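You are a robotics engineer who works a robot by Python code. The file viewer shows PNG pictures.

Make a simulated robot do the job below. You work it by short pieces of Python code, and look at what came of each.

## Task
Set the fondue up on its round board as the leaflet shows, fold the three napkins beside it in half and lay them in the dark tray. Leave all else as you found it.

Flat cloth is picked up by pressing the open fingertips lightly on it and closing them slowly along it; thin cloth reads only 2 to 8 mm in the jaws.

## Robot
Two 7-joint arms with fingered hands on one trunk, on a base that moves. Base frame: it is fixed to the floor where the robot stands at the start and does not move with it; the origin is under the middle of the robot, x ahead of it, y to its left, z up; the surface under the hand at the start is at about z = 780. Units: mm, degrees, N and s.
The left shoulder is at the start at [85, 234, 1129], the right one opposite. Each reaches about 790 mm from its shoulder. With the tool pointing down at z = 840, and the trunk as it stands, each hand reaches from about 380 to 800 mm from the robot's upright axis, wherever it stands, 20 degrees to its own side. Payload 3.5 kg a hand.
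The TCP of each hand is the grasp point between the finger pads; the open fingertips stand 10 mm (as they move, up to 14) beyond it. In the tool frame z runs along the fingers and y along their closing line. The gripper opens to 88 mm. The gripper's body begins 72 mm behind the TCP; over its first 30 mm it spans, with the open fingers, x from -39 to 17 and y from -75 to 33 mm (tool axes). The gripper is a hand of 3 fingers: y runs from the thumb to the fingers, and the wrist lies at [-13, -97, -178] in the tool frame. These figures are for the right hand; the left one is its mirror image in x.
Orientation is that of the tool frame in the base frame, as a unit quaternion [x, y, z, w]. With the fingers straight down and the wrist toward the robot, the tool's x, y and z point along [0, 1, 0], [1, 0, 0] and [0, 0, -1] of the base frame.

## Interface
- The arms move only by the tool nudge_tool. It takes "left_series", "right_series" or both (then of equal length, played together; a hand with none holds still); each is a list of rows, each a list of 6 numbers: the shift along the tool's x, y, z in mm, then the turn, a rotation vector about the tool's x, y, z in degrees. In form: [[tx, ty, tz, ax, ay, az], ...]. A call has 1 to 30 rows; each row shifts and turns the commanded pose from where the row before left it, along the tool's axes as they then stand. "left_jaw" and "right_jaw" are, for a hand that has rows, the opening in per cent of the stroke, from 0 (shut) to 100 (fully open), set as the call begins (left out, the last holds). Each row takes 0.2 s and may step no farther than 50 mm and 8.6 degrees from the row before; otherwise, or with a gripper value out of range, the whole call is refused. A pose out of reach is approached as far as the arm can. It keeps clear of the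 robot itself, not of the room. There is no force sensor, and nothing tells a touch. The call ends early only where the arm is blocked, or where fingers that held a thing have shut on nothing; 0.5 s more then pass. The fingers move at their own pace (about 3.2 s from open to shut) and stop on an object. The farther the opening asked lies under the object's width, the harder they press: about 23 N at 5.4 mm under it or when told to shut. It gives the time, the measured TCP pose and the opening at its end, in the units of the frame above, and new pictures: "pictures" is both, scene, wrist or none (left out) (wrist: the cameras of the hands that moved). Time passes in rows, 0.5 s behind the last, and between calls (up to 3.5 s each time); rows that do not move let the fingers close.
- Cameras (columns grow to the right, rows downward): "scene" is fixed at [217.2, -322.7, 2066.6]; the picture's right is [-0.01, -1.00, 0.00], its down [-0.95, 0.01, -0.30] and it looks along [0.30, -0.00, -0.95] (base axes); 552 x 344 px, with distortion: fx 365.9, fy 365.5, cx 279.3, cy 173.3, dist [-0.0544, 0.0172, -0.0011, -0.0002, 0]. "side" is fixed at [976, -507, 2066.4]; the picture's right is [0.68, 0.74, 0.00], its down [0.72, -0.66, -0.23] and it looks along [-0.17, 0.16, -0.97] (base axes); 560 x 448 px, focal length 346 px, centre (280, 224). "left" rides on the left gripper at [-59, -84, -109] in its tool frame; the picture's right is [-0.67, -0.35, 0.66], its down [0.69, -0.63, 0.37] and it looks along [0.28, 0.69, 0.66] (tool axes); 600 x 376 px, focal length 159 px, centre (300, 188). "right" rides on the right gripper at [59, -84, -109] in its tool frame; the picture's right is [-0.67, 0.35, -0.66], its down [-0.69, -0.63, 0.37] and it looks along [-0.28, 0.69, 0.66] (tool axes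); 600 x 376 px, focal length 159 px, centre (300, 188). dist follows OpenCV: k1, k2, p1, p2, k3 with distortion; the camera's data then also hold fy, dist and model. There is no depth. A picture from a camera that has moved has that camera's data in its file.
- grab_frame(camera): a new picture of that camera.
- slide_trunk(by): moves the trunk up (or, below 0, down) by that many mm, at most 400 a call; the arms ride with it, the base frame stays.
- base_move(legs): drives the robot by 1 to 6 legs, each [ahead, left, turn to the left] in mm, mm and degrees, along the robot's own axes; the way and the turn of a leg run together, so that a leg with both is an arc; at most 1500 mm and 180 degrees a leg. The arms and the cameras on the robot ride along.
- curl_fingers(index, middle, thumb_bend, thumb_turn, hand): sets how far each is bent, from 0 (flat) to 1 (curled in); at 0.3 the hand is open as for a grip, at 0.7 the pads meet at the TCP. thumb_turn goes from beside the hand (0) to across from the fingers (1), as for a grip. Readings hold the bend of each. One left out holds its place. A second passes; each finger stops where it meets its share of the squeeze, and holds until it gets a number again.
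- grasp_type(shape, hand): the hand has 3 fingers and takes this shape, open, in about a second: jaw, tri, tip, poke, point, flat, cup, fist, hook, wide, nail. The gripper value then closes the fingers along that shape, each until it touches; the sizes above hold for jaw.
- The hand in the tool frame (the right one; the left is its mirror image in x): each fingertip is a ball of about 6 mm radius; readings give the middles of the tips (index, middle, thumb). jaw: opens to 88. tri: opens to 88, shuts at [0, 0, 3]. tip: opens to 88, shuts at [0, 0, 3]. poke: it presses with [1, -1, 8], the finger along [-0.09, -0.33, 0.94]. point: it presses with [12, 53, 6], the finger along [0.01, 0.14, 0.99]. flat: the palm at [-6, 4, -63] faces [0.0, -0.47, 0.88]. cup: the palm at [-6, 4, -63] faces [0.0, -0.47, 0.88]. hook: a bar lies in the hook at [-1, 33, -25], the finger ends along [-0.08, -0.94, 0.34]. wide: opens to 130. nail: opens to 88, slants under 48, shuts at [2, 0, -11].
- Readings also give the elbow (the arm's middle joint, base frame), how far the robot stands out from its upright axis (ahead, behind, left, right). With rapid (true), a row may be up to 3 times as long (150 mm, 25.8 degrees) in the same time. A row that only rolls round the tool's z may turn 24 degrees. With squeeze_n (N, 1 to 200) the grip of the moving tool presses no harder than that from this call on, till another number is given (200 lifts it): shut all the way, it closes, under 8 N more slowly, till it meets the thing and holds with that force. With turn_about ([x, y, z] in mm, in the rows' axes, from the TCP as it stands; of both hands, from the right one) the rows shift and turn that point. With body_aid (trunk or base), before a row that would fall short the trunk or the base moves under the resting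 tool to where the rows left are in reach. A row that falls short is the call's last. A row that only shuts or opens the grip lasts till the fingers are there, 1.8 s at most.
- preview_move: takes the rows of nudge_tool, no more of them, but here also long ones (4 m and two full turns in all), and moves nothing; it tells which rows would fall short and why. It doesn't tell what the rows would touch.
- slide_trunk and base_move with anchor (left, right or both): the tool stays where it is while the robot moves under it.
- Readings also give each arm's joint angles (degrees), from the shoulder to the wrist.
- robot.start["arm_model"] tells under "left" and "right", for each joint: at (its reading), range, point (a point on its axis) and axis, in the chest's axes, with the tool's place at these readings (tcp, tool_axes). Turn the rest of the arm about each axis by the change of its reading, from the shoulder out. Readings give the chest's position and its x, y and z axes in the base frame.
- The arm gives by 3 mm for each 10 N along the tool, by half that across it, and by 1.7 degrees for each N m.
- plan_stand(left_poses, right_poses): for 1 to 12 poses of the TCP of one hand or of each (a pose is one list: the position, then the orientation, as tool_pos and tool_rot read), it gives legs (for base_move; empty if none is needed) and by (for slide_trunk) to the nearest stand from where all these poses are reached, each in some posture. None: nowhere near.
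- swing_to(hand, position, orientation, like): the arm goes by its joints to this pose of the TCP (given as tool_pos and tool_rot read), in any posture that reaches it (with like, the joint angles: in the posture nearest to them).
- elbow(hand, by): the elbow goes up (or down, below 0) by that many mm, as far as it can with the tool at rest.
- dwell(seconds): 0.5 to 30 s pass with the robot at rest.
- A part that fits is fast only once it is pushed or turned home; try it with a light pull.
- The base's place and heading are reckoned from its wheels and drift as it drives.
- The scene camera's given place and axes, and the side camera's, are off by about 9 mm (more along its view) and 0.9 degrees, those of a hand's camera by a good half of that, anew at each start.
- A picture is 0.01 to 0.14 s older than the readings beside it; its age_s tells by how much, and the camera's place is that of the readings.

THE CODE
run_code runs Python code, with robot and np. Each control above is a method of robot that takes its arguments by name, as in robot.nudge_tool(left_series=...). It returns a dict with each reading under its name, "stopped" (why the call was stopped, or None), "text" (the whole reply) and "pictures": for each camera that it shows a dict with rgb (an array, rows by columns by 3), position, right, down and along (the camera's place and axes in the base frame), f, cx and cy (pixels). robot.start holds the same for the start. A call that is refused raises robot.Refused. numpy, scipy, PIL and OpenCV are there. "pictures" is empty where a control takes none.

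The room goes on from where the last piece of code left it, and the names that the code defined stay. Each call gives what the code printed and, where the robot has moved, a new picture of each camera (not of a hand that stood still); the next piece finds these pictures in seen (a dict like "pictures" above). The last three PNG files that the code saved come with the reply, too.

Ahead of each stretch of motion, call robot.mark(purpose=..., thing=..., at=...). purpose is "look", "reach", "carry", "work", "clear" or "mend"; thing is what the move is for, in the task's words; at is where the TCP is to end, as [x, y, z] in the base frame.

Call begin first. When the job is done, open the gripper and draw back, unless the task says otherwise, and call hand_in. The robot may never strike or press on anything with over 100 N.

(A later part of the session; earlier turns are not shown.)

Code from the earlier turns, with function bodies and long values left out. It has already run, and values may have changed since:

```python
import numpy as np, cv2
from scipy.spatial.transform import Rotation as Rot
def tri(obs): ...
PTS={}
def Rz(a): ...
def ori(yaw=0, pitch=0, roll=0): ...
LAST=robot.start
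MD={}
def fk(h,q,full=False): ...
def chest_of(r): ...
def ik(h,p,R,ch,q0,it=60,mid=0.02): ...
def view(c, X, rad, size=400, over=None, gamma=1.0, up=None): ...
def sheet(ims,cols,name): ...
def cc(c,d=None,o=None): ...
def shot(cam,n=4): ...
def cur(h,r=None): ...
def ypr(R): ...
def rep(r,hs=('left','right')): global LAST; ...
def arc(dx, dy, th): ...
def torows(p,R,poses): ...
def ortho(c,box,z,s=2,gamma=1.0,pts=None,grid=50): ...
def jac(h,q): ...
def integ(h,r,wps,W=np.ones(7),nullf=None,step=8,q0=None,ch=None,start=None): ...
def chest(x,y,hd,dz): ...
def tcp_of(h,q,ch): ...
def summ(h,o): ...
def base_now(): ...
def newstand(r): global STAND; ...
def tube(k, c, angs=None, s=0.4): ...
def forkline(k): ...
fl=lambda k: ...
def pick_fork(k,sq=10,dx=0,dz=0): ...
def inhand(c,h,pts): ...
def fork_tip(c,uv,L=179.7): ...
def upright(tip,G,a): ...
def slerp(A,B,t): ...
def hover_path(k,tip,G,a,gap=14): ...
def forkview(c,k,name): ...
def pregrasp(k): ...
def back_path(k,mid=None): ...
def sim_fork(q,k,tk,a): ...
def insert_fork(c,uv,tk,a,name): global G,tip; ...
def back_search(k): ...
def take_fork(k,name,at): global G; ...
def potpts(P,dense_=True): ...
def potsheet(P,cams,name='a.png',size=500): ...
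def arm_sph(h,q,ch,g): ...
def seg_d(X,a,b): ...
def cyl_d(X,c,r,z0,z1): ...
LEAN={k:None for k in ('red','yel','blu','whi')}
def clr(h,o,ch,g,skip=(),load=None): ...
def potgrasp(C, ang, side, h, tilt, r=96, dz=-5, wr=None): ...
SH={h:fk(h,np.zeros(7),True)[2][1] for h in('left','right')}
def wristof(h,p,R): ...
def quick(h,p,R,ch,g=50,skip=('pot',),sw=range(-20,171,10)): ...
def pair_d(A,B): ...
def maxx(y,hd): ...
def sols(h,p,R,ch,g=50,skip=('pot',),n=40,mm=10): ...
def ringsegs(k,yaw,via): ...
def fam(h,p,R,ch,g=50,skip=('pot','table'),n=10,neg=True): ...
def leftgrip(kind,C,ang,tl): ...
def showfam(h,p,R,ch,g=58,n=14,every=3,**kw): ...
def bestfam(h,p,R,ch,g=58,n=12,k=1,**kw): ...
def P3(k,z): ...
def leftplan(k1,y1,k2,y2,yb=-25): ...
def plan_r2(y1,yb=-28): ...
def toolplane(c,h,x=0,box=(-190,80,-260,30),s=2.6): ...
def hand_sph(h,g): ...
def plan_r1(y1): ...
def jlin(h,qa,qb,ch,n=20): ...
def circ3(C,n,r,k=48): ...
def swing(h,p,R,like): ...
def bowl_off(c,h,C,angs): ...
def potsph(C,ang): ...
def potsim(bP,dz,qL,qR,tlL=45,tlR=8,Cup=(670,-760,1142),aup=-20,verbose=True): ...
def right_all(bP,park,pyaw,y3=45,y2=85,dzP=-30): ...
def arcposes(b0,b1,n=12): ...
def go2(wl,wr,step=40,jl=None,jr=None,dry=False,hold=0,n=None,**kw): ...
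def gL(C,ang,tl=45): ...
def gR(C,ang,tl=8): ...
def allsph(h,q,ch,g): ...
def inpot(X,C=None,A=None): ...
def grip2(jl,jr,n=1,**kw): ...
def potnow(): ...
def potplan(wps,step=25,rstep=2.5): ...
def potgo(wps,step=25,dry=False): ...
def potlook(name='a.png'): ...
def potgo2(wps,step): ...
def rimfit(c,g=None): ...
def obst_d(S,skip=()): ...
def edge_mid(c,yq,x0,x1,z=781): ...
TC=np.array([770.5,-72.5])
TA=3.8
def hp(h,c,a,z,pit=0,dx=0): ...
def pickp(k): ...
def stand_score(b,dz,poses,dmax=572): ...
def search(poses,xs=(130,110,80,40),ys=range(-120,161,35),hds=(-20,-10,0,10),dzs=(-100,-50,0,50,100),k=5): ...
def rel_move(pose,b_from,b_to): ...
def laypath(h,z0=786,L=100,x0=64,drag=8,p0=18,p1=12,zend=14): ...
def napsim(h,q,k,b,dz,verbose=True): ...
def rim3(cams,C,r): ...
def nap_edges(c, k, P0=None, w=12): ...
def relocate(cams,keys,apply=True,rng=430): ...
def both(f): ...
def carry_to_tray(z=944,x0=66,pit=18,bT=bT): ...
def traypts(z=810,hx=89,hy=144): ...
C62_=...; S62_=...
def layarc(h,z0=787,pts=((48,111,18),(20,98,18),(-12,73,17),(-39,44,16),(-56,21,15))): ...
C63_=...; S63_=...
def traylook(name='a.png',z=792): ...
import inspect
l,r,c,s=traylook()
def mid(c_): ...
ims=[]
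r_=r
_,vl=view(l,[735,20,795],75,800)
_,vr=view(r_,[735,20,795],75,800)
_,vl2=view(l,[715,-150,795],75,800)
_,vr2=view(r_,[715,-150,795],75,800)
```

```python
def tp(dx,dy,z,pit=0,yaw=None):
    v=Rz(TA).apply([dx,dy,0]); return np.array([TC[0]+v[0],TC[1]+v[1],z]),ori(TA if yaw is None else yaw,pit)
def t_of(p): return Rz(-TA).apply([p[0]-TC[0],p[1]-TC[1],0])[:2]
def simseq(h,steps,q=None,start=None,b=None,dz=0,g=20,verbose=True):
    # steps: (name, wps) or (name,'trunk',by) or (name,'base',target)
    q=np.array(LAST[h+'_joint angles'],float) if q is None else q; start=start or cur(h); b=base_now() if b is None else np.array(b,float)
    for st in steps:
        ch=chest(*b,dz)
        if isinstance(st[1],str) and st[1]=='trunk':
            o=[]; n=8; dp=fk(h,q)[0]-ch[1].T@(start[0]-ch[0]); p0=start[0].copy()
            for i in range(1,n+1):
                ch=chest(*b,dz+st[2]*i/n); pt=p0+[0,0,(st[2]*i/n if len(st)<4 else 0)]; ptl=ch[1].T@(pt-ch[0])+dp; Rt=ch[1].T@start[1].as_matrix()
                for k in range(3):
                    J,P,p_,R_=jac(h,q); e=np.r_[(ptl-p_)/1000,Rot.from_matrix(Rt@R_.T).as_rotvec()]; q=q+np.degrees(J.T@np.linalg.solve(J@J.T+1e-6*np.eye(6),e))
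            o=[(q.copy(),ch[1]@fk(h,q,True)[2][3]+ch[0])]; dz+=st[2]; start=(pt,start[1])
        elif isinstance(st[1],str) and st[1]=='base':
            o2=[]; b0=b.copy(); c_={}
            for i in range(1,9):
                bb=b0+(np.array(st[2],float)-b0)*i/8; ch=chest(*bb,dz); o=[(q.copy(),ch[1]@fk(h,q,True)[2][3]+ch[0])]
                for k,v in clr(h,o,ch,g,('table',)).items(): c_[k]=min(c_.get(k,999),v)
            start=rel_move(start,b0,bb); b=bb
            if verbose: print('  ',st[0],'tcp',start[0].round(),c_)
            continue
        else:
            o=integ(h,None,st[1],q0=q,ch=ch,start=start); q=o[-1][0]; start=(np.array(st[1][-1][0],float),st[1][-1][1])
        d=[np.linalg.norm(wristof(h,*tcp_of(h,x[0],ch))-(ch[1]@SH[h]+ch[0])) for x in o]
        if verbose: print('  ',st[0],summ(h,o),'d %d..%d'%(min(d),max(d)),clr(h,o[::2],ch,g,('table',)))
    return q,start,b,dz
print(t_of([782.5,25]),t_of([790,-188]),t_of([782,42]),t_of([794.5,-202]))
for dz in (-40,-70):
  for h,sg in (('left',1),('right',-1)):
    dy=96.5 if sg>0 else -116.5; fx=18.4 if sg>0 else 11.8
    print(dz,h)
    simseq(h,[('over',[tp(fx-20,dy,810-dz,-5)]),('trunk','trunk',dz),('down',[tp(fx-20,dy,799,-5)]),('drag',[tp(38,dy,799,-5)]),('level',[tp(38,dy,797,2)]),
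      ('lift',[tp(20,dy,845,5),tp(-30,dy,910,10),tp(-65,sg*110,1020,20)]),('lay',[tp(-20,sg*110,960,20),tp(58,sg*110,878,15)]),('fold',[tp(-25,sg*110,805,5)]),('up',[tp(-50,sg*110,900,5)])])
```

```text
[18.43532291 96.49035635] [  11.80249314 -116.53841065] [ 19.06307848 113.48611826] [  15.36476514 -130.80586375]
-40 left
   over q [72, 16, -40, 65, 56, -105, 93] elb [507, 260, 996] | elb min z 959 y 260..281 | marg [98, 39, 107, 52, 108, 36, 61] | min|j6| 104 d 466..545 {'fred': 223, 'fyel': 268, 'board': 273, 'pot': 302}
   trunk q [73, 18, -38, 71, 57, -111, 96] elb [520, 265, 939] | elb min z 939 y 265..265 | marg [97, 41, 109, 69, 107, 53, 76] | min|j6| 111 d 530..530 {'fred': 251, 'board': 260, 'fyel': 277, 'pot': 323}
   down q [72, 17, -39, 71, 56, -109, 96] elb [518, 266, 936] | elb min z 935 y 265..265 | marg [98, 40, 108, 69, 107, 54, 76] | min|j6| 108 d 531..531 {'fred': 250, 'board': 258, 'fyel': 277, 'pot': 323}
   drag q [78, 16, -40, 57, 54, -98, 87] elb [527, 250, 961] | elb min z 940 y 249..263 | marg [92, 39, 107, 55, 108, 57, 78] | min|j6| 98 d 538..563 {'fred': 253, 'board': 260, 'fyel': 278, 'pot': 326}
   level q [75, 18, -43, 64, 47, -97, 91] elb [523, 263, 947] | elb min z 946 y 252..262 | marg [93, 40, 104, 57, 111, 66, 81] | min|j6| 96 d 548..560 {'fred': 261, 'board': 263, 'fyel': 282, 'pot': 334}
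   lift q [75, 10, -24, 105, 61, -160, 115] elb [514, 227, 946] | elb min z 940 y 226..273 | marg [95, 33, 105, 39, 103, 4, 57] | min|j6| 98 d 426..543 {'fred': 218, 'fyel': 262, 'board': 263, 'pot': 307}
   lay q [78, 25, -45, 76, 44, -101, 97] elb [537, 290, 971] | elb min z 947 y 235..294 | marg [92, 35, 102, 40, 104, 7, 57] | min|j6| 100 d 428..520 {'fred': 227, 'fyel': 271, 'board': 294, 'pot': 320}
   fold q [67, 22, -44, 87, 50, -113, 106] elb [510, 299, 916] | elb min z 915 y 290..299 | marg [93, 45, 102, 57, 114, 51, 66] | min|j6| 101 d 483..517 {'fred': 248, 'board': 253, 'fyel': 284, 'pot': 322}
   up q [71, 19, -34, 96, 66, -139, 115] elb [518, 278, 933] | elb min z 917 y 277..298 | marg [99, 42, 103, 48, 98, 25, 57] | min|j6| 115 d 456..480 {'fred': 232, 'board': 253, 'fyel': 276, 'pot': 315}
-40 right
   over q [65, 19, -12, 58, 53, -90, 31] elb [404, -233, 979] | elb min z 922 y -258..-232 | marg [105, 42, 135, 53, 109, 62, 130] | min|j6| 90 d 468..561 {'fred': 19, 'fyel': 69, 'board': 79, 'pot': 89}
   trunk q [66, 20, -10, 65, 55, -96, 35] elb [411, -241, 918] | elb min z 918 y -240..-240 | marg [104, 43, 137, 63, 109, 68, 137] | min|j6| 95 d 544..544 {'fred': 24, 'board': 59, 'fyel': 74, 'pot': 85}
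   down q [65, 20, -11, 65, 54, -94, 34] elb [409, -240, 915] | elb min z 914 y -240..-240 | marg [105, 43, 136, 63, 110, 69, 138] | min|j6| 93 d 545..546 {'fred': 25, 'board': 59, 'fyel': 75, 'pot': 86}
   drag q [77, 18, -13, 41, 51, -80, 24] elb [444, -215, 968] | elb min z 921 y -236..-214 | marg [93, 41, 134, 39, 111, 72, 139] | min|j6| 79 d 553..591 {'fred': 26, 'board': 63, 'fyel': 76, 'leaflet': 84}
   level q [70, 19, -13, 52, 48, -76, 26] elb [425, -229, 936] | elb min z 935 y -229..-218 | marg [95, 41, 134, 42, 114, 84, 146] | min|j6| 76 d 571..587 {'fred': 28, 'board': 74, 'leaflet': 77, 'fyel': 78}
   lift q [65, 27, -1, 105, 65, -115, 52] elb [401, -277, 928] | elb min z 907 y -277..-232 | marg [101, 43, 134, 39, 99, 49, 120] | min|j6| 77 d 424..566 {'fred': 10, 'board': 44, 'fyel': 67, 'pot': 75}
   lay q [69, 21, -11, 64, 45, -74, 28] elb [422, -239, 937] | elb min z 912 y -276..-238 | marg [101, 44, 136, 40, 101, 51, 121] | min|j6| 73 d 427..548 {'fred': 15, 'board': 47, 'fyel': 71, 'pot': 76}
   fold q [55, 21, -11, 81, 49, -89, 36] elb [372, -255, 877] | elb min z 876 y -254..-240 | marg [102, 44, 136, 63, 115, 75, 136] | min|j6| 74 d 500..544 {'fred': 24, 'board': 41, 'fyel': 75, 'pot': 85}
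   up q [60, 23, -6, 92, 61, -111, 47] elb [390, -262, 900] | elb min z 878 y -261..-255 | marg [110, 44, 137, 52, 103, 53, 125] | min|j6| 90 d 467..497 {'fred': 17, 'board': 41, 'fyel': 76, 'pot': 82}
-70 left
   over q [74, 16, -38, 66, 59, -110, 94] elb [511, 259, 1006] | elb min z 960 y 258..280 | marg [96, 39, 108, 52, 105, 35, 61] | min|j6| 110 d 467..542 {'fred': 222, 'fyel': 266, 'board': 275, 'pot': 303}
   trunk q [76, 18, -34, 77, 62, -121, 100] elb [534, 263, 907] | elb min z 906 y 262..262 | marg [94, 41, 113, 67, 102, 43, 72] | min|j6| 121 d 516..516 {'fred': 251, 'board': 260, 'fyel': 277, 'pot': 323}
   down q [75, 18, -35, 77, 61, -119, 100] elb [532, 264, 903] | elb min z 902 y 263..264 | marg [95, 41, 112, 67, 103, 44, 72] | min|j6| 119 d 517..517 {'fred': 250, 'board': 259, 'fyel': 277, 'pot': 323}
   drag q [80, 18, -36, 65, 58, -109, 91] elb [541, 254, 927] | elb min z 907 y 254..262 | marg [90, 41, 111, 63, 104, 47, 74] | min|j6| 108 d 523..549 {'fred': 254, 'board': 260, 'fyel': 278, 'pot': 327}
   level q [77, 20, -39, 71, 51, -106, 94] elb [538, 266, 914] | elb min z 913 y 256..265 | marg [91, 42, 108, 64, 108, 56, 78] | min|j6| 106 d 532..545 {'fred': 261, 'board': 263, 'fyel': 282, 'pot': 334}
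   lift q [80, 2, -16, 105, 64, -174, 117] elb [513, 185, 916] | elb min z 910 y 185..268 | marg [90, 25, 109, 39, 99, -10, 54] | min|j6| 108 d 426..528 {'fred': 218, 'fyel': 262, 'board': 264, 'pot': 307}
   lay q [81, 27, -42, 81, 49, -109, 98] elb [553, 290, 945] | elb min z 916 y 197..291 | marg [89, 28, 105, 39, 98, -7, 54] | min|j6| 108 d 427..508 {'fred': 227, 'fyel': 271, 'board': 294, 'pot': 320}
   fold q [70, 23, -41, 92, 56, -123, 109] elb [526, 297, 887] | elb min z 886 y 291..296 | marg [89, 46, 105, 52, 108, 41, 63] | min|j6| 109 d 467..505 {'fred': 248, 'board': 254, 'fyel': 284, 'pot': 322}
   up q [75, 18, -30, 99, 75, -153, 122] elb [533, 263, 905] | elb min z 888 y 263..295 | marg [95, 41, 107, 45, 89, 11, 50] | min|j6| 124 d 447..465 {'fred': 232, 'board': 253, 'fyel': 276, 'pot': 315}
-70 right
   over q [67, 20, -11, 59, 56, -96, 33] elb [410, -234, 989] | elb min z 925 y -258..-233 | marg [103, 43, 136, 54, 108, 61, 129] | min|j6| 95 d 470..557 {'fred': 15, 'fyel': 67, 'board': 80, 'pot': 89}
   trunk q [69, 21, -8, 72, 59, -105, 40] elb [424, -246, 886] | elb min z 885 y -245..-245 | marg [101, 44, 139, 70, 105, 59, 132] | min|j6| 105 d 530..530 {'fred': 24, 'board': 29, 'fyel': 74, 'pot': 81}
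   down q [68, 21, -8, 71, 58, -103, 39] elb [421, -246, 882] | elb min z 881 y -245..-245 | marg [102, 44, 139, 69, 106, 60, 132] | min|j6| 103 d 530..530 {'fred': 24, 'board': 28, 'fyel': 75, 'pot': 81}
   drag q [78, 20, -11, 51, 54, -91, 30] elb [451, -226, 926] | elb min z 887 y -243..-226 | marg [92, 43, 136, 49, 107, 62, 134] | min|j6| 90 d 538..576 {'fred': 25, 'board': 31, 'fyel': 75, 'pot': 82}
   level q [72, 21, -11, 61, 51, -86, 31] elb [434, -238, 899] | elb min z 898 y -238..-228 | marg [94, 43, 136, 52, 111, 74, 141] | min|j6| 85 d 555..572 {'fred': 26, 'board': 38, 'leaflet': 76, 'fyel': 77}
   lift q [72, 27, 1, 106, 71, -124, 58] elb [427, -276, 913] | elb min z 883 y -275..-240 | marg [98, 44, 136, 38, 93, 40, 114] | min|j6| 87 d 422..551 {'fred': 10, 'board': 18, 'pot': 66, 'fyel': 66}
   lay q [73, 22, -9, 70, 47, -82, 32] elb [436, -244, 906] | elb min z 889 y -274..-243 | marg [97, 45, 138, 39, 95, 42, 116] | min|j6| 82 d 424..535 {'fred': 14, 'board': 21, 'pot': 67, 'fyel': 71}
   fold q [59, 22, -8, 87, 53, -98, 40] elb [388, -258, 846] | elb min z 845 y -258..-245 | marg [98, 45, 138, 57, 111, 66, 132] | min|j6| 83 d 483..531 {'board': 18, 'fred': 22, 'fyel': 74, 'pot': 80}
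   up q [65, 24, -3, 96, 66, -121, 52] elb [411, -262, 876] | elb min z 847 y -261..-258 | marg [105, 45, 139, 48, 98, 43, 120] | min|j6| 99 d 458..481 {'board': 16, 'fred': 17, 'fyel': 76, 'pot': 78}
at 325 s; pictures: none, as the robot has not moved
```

```python
for h,sg in (('left',1),('right',-1)):
    dy=96.5 if sg>0 else -116.5; fx=18.4 if sg>0 else 11.8; de=38 if sg>0 else 12; p0=-5 if sg>0 else -3
    S_=[('down',[tp(fx-20,dy,830,p0),tp(fx-20,dy,799,p0)]),('drag',[tp(de,dy,799,p0)]),('level',[tp(de,dy,797,2)]),
      ('lift',[tp(10,dy,845,8),tp(-30,dy,910,16),tp(-65,sg*110,1020,25)]),('lay',[tp(-20,sg*110,960,22),tp(58,sg*110,878,18)]),('fold',[tp(-25,sg*110,805,5)]),('up',[tp(-50,sg*110,900,5)])]
    simseq(h,S_)
    w=sum([s_[1] for s_ in S_[:6]],[]); p,R=cur(h); rows=torows(p,R,[(x[0],x[1]) for x in w]); print(robot.preview_move(**{h+'_series':rows})['text'])
print(LEAN,PTS)
c=shot('scene',8); s=shot('side',8)
T=PTS['red']; ov=[np.linspace(T,[T[0],T[1],1045],6)]
sheet([view(c,[576,-306,960],130,700,over=ov)[0],view(s,[576,-306,960],130,700,over=ov)[0]],2,'a.png')
```

```text
down q [69, 15, -44, 60, 51, -95, 90] elb [499, 259, 981] | elb min z 958 y 258..281 | marg [100, 38, 103, 52, 108, 36, 61] | min|j6| 95 d 466..554 {'fred': 223, 'board': 259, 'fyel': 269, 'pot': 302}
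   drag q [76, 12, -45, 43, 50, -83, 80] elb [506, 231, 1010] | elb min z 986 y 230..254 | marg [94, 35, 102, 41, 113, 71, 83] | min|j6| 83 d 561..586 {'fred': 253, 'board': 259, 'fyel': 278, 'pot': 326}
   level q [72, 14, -48, 51, 43, -83, 87] elb [503, 248, 994] | elb min z 993 y 234..248 | marg [95, 35, 99, 43, 115, 81, 85] | min|j6| 82 d 571..583 {'fred': 261, 'board': 263, 'fyel': 282, 'pot': 334}
   lift q [68, 15, -35, 105, 46, -140, 109] elb [498, 266, 977] | elb min z 971 y 253..284 | marg [98, 38, 99, 39, 118, 24, 63] | min|j6| 85 d 423..565 {'fred': 217, 'board': 260, 'fyel': 264, 'pot': 303}
   lay q [72, 22, -50, 69, 35, -89, 97] elb [514, 287, 1003] | elb min z 978 y 270..298 | marg [98, 39, 97, 40, 119, 26, 63] | min|j6| 89 d 426..535 {'fred': 226, 'fyel': 271, 'board': 289, 'pot': 318}
   fold q [63, 20, -48, 78, 43, -101, 101] elb [488, 296, 955] | elb min z 954 y 287..296 | marg [98, 43, 97, 66, 121, 63, 71] | min|j6| 90 d 507..533 {'fred': 248, 'board': 253, 'fyel': 284, 'pot': 322}
   up q [65, 19, -39, 91, 56, -125, 108] elb [496, 288, 969] | elb min z 955 y 288..296 | marg [105, 42, 99, 53, 108, 39, 64] | min|j6| 102 d 471..504 {'fred': 232, 'board': 253, 'fyel': 276, 'pot': 315}
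every row is in reach
left fingertips at the last pose, as now bent (base frame): [[771.0, 16.0, 803.0], [771.0, 31.0, 803.0], [736.0, 20.0, 800.0]]
   down q [61, 18, -14, 55, 49, -79, 26] elb [392, -231, 959] | elb min z 921 y -258..-231 | marg [108, 41, 133, 53, 109, 62, 130] | min|j6| 79 d 467..564 {'fred': 21, 'fyel': 72, 'board': 79, 'pot': 89}
   drag q [67, 17, -14, 44, 48, -73, 22] elb [410, -219, 982] | elb min z 965 y -227..-218 | marg [103, 40, 133, 42, 116, 87, 147] | min|j6| 73 d 570..583 {'fred': 27, 'fyel': 78, 'pot': 95, 'board': 103}
   level q [62, 18, -15, 51, 46, -69, 23] elb [396, -228, 962] | elb min z 962 y -228..-221 | marg [104, 40, 132, 44, 116, 92, 149] | min|j6| 69 d 571..580 {'fred': 29, 'fyel': 78, 'pot': 95, 'board': 102}
   lift q [53, 26, -5, 105, 53, -96, 44] elb [356, -280, 940] | elb min z 928 y -279..-230 | marg [108, 41, 132, 39, 111, 68, 128] | min|j6| 70 d 419..566 {'fred': 16, 'fyel': 68, 'board': 78, 'pot': 82}
   lay q [65, 19, -14, 56, 40, -59, 22] elb [402, -231, 974] | elb min z 937 y -278..-231 | marg [105, 42, 133, 40, 112, 69, 129] | min|j6| 58 d 424..562 {'fred': 17, 'fyel': 73, 'board': 80, 'pot': 87}
   fold q [52, 20, -14, 71, 45, -77, 30] elb [357, -246, 922] | elb min z 921 y -246..-232 | marg [107, 42, 133, 56, 119, 87, 142] | min|j6| 60 d 525..559 {'fred': 26, 'board': 77, 'fyel': 78, 'leaflet': 88}
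   up q [54, 22, -9, 86, 55, -99, 40] elb [364, -258, 936] | elb min z 922 y -258..-247 | marg [116, 43, 133, 58, 109, 65, 132] | min|j6| 78 d 485..521 {'fred': 19, 'fyel': 76, 'board': 76, 'pot': 88}
every row is in reach
right fingertips at the last pose, as now bent (base frame): [[780.0, -193.0, 802.0], [781.0, -207.0, 803.0], [747.0, -199.0, 800.0]]
{'red': None, 'yel': None, 'blu': None, 'whi': None} {'orFL': array([900.73335731, 368.78927017, 781.14476013]), 'orFR': array([905.09581939, 119.48068435, 780.80702284]), 'orNR': array([653.24263471, 118.07735648, 780.92250899]), 'orNL': array([649.42186001, 366.72952665, 781.31902138]), 'yeFR': array([617.05992129, 100.04754139, 781.03356175]), 'yeNR': array([363.27737627,  97.34175008, 781.45650573]), 'yeNL': array([360.00072399, 349.48130544, 780.92352045]), 'puFL': array([621.72239514,  58.76041674, 781.82528234]), 'puFR': array([ 626.21868906, -190.47352747,  780.94166434]), 'puNR': array([ 374.68859472, -191.68628489,  781.13573486]), 'puNL': array([370.05010001,  57.53437181, 780.9316269 ]), 'tabFL': array([1063.99456054,  470.0039216 ,  781.07586122]), 'tabNR': array([ 377.92285099, -948.3813548 ,  780.16765849]), 'bowl1': array([982.15279155, 229.95506087, 813.77732268]), 'fuel': array([1019.25621146,  122.47630334,  801.60791084]), 'cup': array([989.97947011,  10.98484958, 816.96865458]), 'bowl2': array([ 802.4258868 , -325.40670548,  813.75553016]), 'bowl3': array([ 771.25102219, -592.64105543,  813.84368693]), 'lid': array([ 804.25056325, -480.52342259,  789.44718464]), 'red': array([ 575.55565574, -305.71983798,  909.78216725]), 'yel': array([ 642.86239289, -350.08135361,  909.84092661]), 'blu': array([ 648.08978209, -519.47741847,  909.72167051]), 'whi': array([ 583.76672489, -567.82090505,  909.81784743]),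 'ring': array([ 537.51939102, -437.40678232,  804.89197121]), 'r1': array([ 469.00880404, -347.31261221,  802.66608684]), 'r2': array([ 423.54387706, -442.45409322,  802.68946353]), 'r3': array([ 475.35437877, -534.20299905,  802.76552717]), 'standtop': array([1001.38080323, -734.01704666,  875.99047692]), 'potrim': array([ 746.6921388 , -792.47004183,  871.28585625]), 'fb': array([ 555.32839239, -694.10227447,  800.70165184]), 'fr': array([ 508.71172114, -695.04829337,  800.68313947]), 'fw': array([ 462.82399803, -696.91615911,  800.72009084]), 'fy': array([ 416.9829572 , -698.85082243,  800.72820644]), 'fb2': array([ 557.56267063, -788.51269007,  802.058073  ]), 'fr2': array([ 511.70859562, -790.66464328,  802.08498921]), 'fw2': array([ 466.42413798, -793.37104006,  802.13190841]), 'fy2': array([ 419.81936707, -795.87295329,  802.12593365]), 'leafBR': array([ 896.0580546 , -583.89730812,  783.7566136 ]), 'yeFL': array([611.71853424, 350.22798765, 780.89888078]), 'leafTR': array([1048.01726607, -578.8646247 , 1044.96170811]), 'leafTL': array([1032.79423492, -158.74375426, 1043.87410009])}
at 325 s; pictures: scene, side, a.png
```

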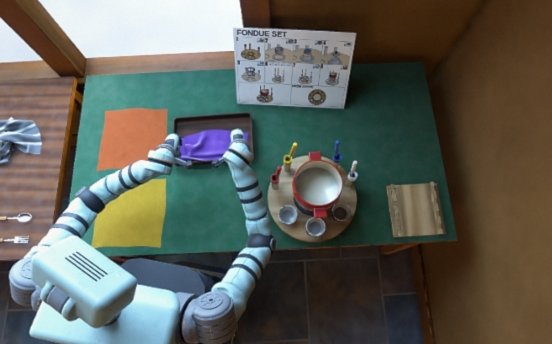

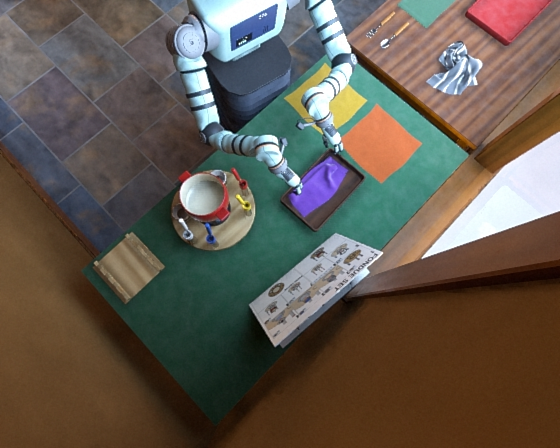

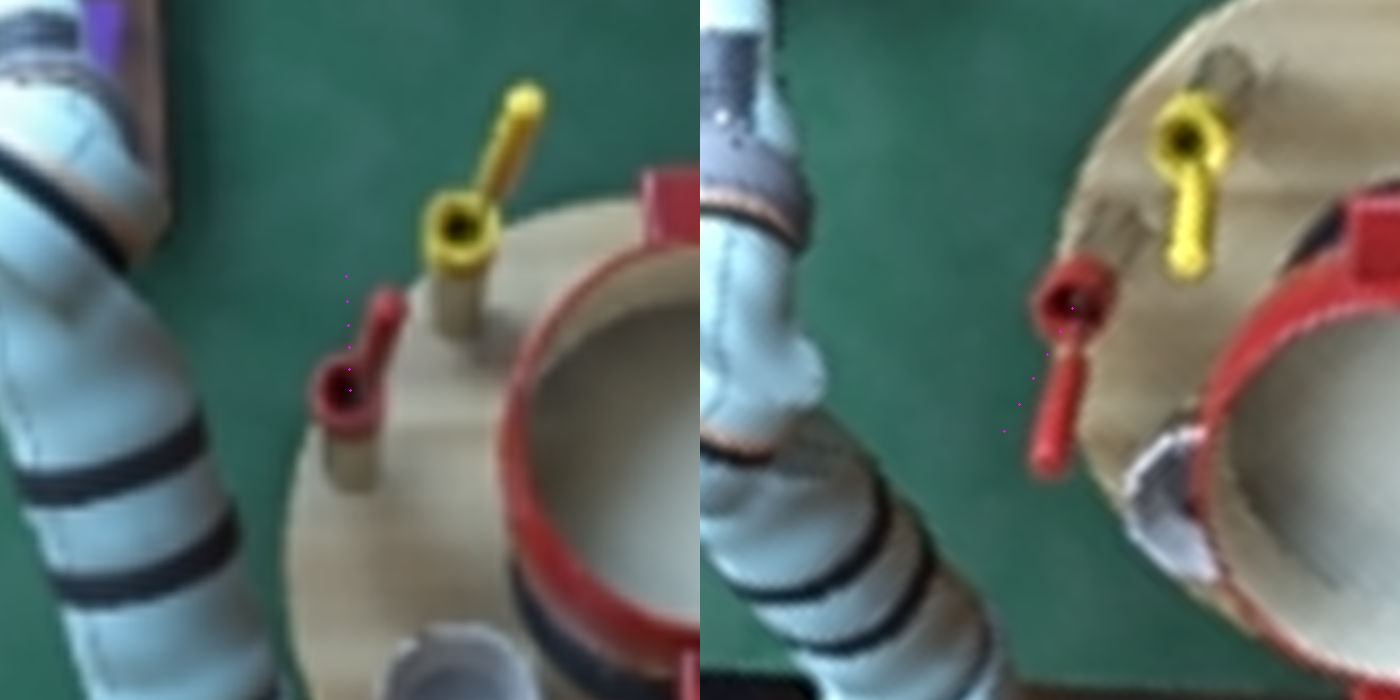

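```python
robot.mark(purpose='mend',thing='purple napkin',at=[775,24,800])
wl=[tp(3,96.5,850,-3),tp(4.9,96.5,808,-5)]; wr=[tp(-11,-117.5,850,2),tp(-9.7,-117.5,806,2)]
r=go2(wl,wr,step=25,jl=14,jr=31,hold=1)
print(r['left_fingertips'],r['right_fingertips'])
def tips(h,r=None):
    r=r or LAST; p,R=cur(h,r); return p+R.apply(np.array(r[h+'_fingertips']))
print(tips('left').round(1),tips('right').round(1))
L65_=shot('left');R65_=shot('right')
def foot(h,z): 
    t=tips(h).copy(); t[:,2]=z; return t
sheet([view(L65_,[775,20,792],50,700,over=[foot('left',789),tips('left')],gamma=0.7)[0],view(R65_,[775,-185,792],50,700,over=[foot('right',789),tips('right')],gamma=0.7)[0]],2,'a.png')
sheet([ortho(L65_,(720,850,-30,80),789,6,0.6,grid=10,pts=tips('left')),ortho(R65_,(720,850,-230,-120),789,6,0.6,grid=10,pts=tips('right'))],2,'b.png')
```

```text
t 326.8 stopped: None
left [769.   23.2 807.1] ypr [ 3.8 -4.9 -0.2] gap 15.1 q [70.1, 14.5, -42.6, 59.1, 50.4, -95.1, 89.0] elbow [524.0, 247.0, 983.0]
right [ 767.9 -189.8  804.9] ypr [3.9 1.8 0.1] gap 29.6 q [57.1, 19.0, -13.5, 62.8, 46.5, -76.6, 27.2] elbow [389.0, -246.0, 940.0]
[[-5.4, 13.7, 3.7], [10.2, 13.1, 2.8], [-0.6, -13.4, 2.1]] [[4.7, 21.6, 4.7], [-9.7, 22.2, 4.2], [0.3, -22.0, 2.0]]
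[[782.7  18.7 802.3]
 [781.1  34.2 803.2]
 [755.5  21.7 806.1]] [[ 789.2 -183.6  800.9]
 [ 790.8 -197.9  801.4]
 [ 746.  -191.   802.2]]
at 327 s; pictures: scene, right, left, side, a.png, b.png
```

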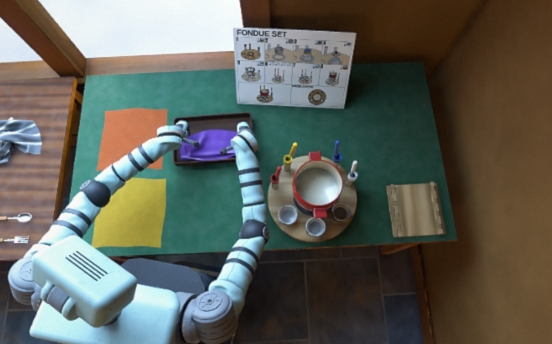

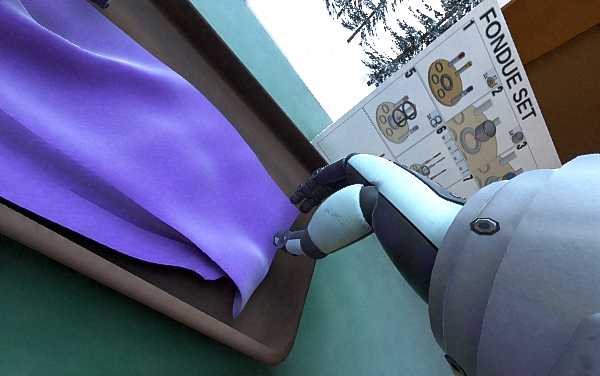

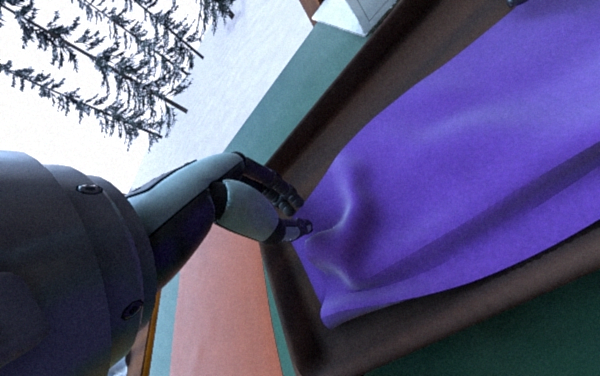

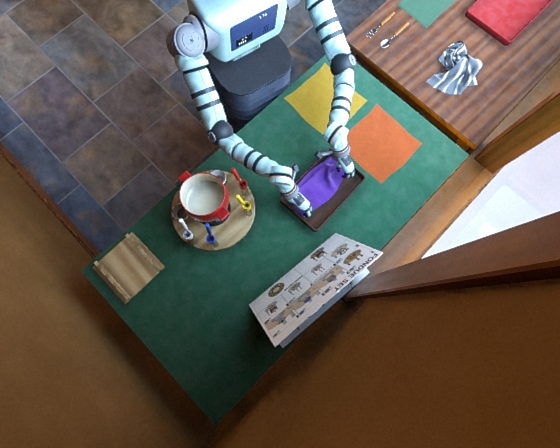

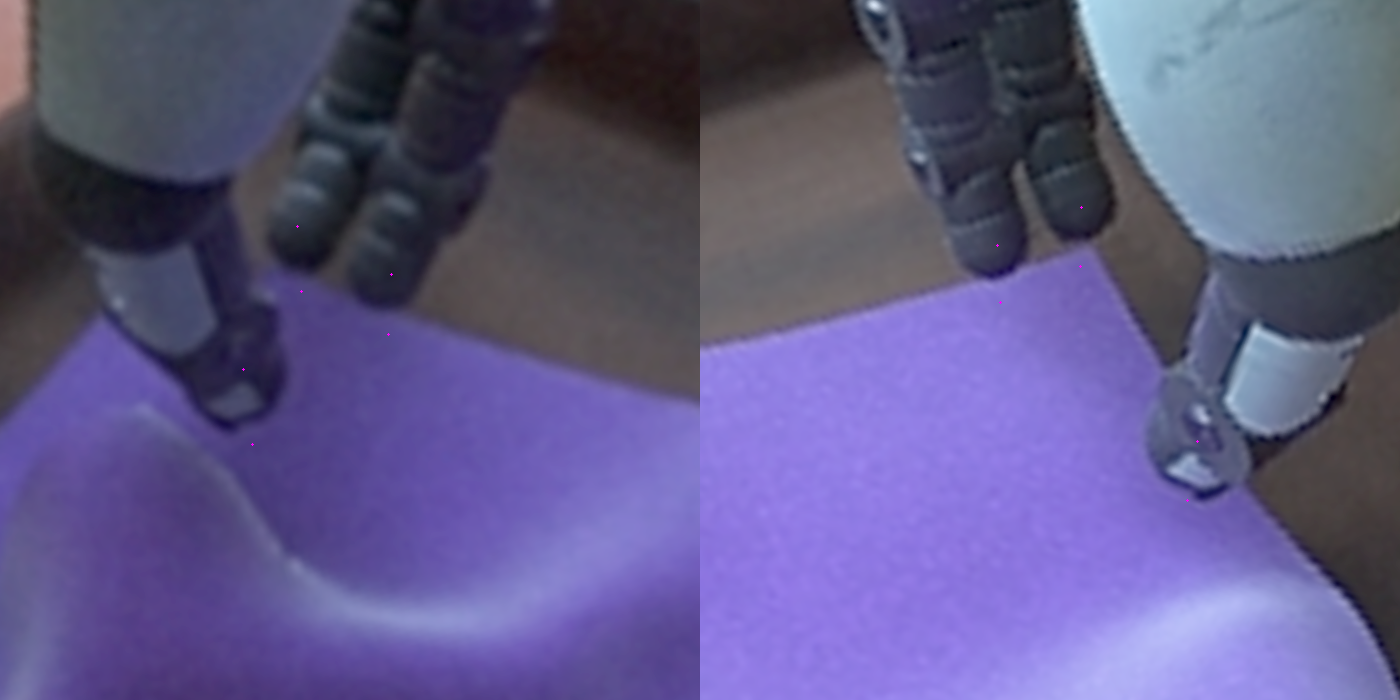

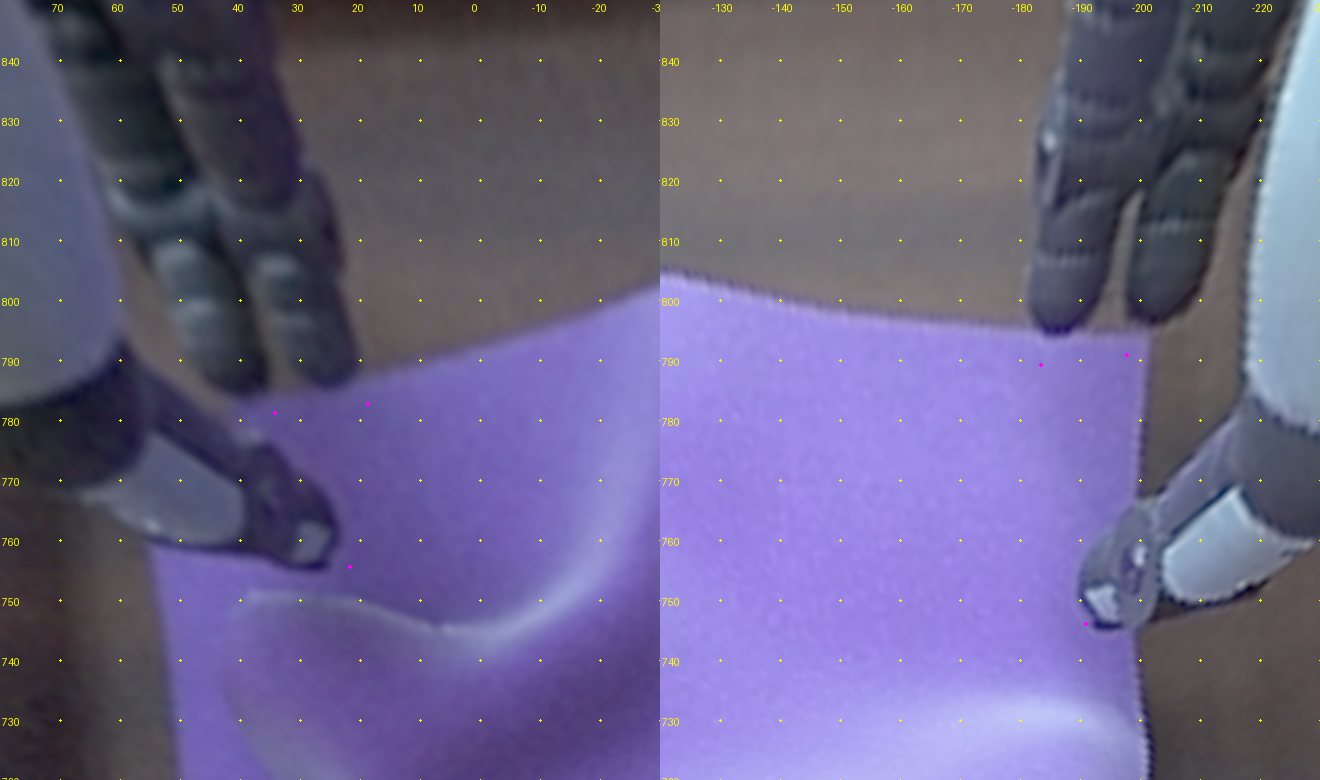

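```python
def wrow(h,d,dp=0):
    # one row: world shift d, pitch change dp
    p,R=cur(h); y,pt,ro=ypr(R); R1=ori(y,pt+dp,ro); return list(np.r_[R.inv().apply(d),np.degrees((R.inv()*R1).as_rotvec())])
def nud(dl=None,dr=None,pl=0,pr=0,hold=0,**kw):
    k={}
    if dl is not None: k['left_series']=[wrow('left',dl,pl)]+[[0]*6]*hold
    if dr is not None: k['right_series']=[wrow('right',dr,pr)]+[[0]*6]*hold
    global LAST
    LAST=robot.nudge_tool(**k,**kw)
    for h in('left','right'): print(h,cur(h)[0].round(1),'pit',ypr(cur(h)[1])[1].round(1),'tips z',tips(h)[:,2].round(1),np.array(LAST[h+'_fingertips'])[:,2],LAST[h+'_finger_gap'],end=' | ')
    print(LAST['stopped']); return LAST
nud([-.5,0,-6.5],[-1,2,-6],0,1.6)
nud([0,0,-1.2],[0,0,-1.2])
```

```text
left [768.6  23.7 800.8] pit -4.9 tips z [796.  796.9 799.8] [3.7 2.8 2.1] 15.1 | right [ 767.5 -188.2  799.8] pit 3.3 tips z [796.4 796.9 796.5] [4.7 4.2 2. ] 29.6 | None
left [768.7  24.2 799.5] pit -4.9 tips z [794.7 795.6 798.5] [3.7 2.8 2.1] 15.1 | right [ 767.2 -187.5  798. ] pit 3.3 tips z [794.6 795.1 794.7] [4.7 4.2 2. ] 29.6 | None
at 328 s; pictures: scene, right, left, side
```

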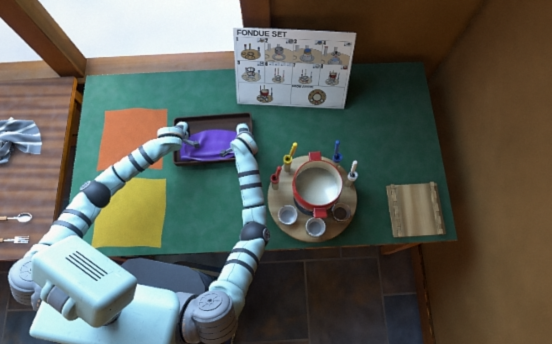

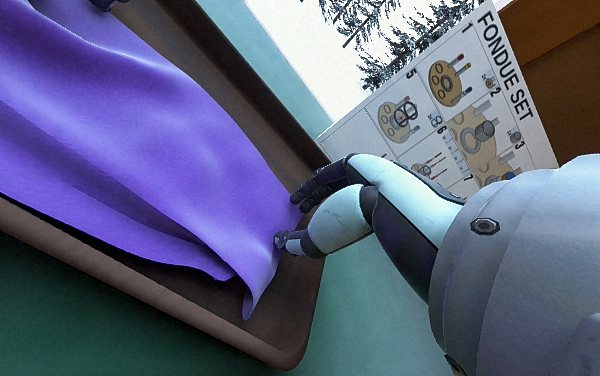

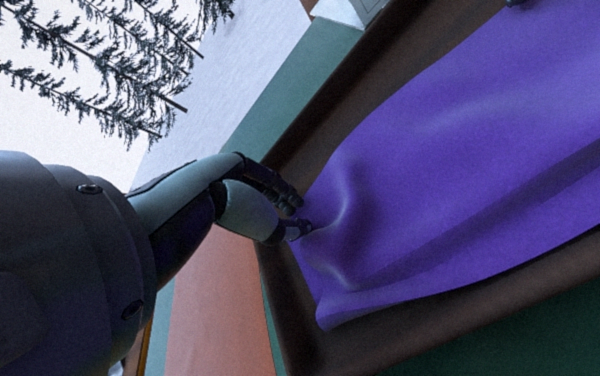

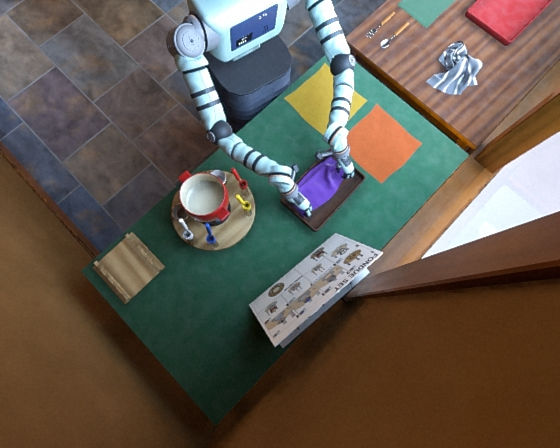

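```python
def touch(hs=('left','right'),step=1.2,nmax=4,thr=0.6):
    act={h:True for h in hs}; z0={h:tips(h)[:,2].min() for h in hs}; cum={h:0 for h in hs}
    for i in range(nmax):
        nud(*[[0,0,-step] if act.get(h) else None for h in('left','right')])
        for h in hs:
            if act[h]:
                cum[h]+=step; lag=cum[h]-(z0[h]-tips(h)[:,2].min())
                if lag>thr: act[h]=False; print(h,'touch, lag',round(lag,2))
        if not any(act.values()): break
touch(nmax=3)
L66_=shot('left');R66_=shot('right')
sheet([view(L66_,[775,20,792],50,700,over=[tips('left')],gamma=0.7)[0],view(R66_,[775,-185,792],50,700,over=[tips('right')],gamma=0.7)[0]],2,'a.png')
```

```text
left [768.5  23.6 798.2] pit -4.9 tips z [793.4 794.3 797.2] [3.7 2.8 2.1] 14.8 | right [ 767.7 -187.8  797.2] pit 3.3 tips z [793.8 794.3 793.9] [4.7 4.2 2. ] 29.6 | None
left [768.8  23.8 797.9] pit -4.8 tips z [793.1 794.  796.9] [3.7 2.8 2.1] 14.8 | right [ 767.  -188.   796.8] pit 3.3 tips z [793.4 793.9 793.5] [4.7 4.2 2. ] 30.2 | None
left touch, lag 0.81
right touch, lag 1.2
at 329 s; pictures: scene, side, a.png
```

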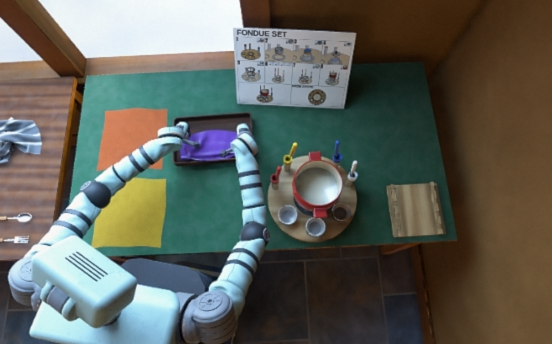

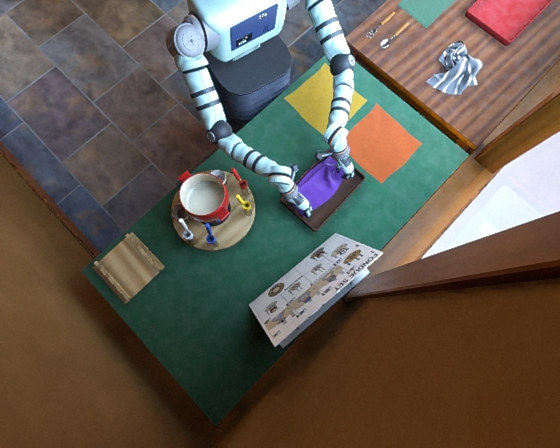

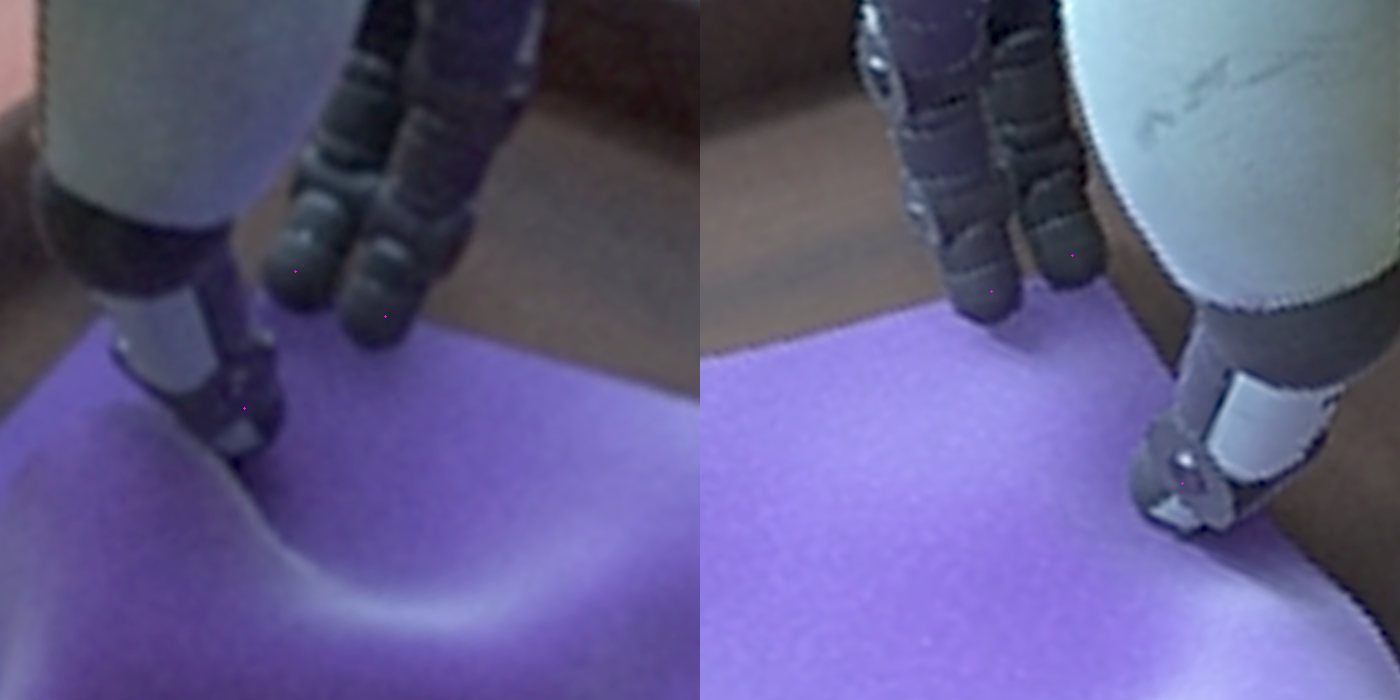

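```python
robot.mark(purpose='mend',thing='purple napkin',at=[806,27,798])
d=Rz(TA).apply([1,0,0])
LAST=robot.nudge_tool(left_series=[wrow('left',d*k+[0,0.15*k,0.05]) for k in (3,5,6,6,6,6,4,2)],left_jaw=31/88*100)
rep(LAST,('left',)); print(tips('left').round(1),LAST['left_fingertips'])
L67_=shot('left');R67_=shot('right')
sheet([view(L67_,[790,20,792],70,700,over=[tips('left')],gamma=0.7)[0],view(R67_,[780,-20,792],120,700,gamma=0.7)[0]],2,'a.png')
sheet([ortho(L67_,(700,860,-40,85),788,5,0.6,grid=10,pts=tips('left')),ortho(R67_,(700,860,-40,85),788,5,0.6,grid=10,pts=tips('left'))],2,'b.png')
```

```text
t 331.5 stopped: None
left [806.6  31.1 798.1] ypr [ 3.8 -4.7 -0.2] gap 29.9 q [75.7, 11.9, -43.1, 42.1, 48.5, -82.1, 78.8] elbow [528.0, 223.0, 1007.0]
[[827.7  27.7 793.6]
 [826.7  41.  793.9]
 [784.5  29.4 796.3]] [[-4.7, 21.1, 2.8], [8.6, 21.0, 2.5], [-0.2, -21.9, 3.6]]
at 333 s; pictures: scene, left, side, a.png, b.png
```

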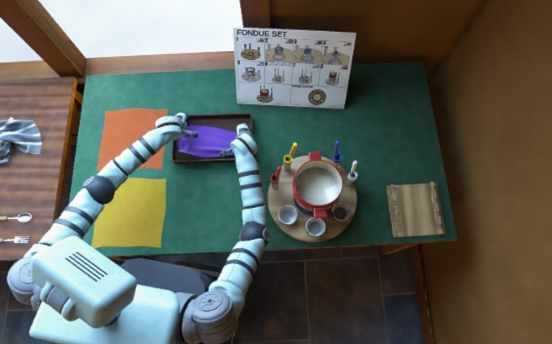

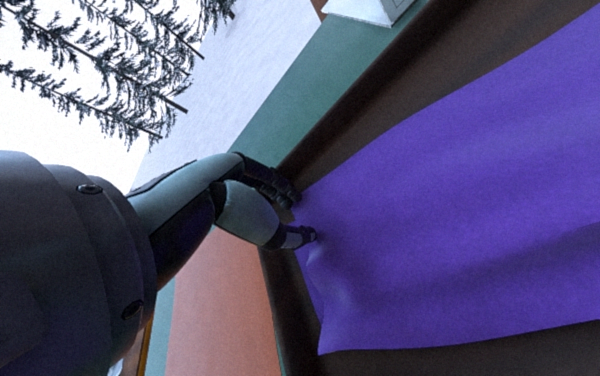

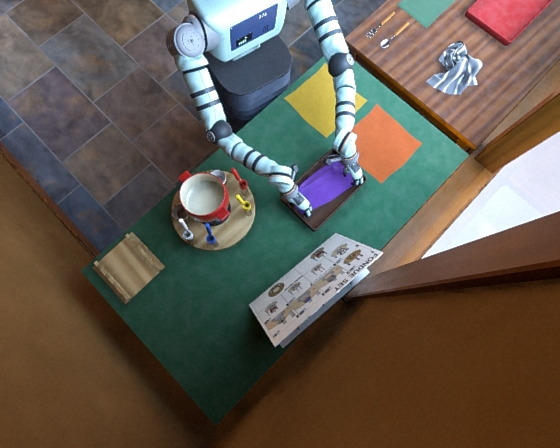

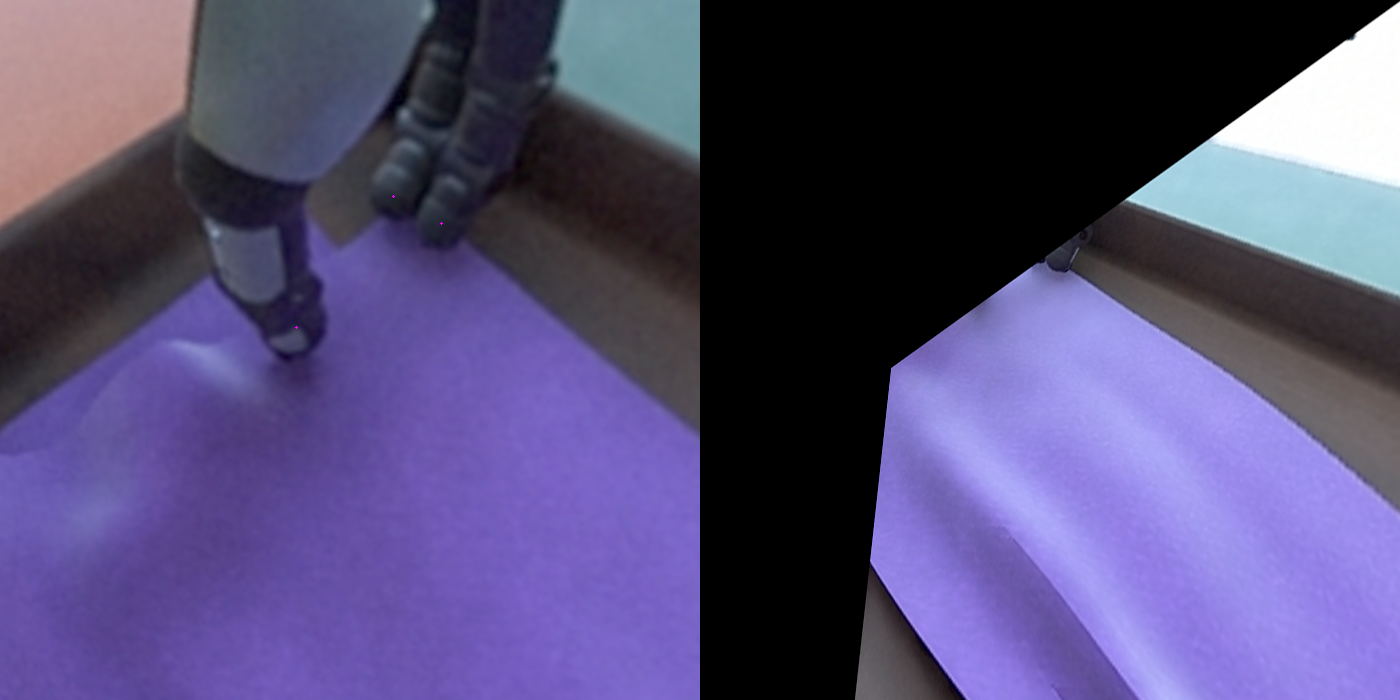

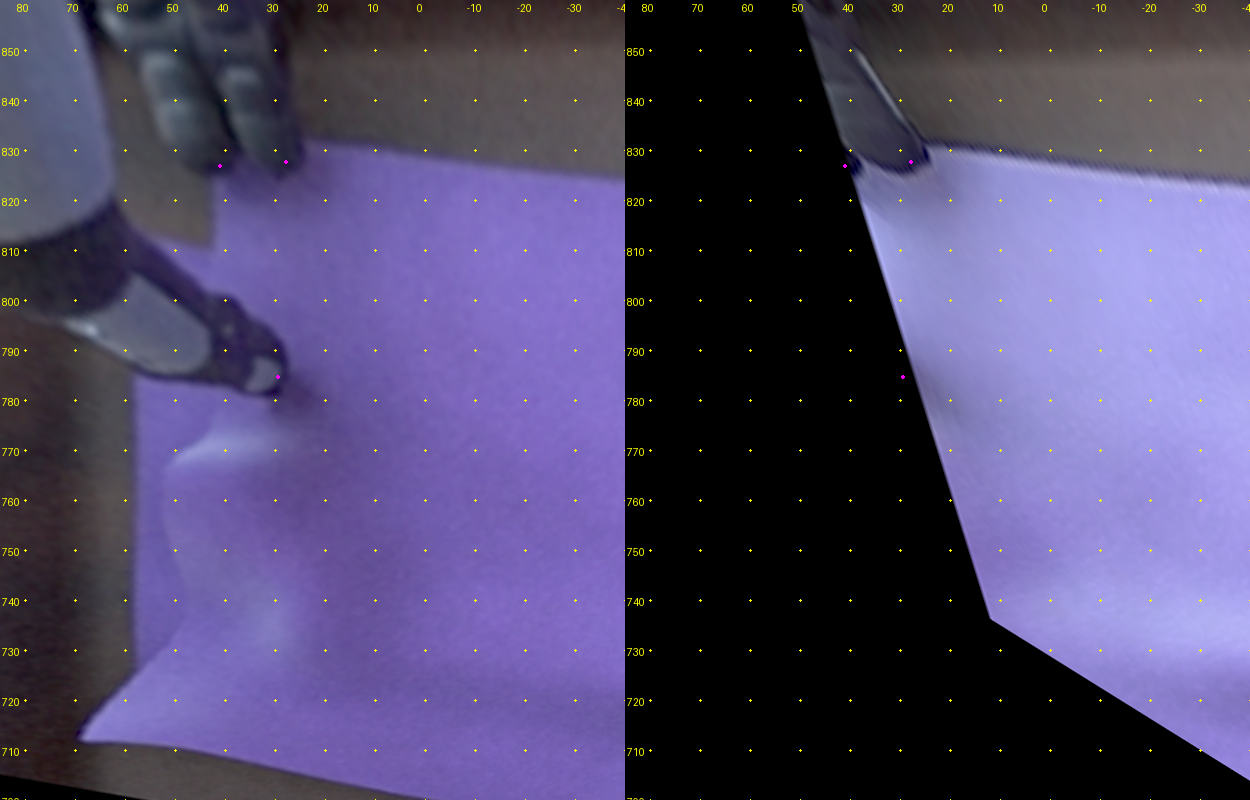

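```python
c=shot('scene',6); s=shot('side',6)
sheet([ortho(k,(660,885,-235,90),790,2.6,0.7,grid=25) for k in (L67_,R67_,c,s)],2,'b.png')
sheet([view(L67_,[770,-90,795],150,800,gamma=0.7)[0],view(R67_,[745,-140,795],110,800,gamma=0.7)[0]],2,'a.png')
```

```text
at 333 s; pictures: b.png, a.png
```

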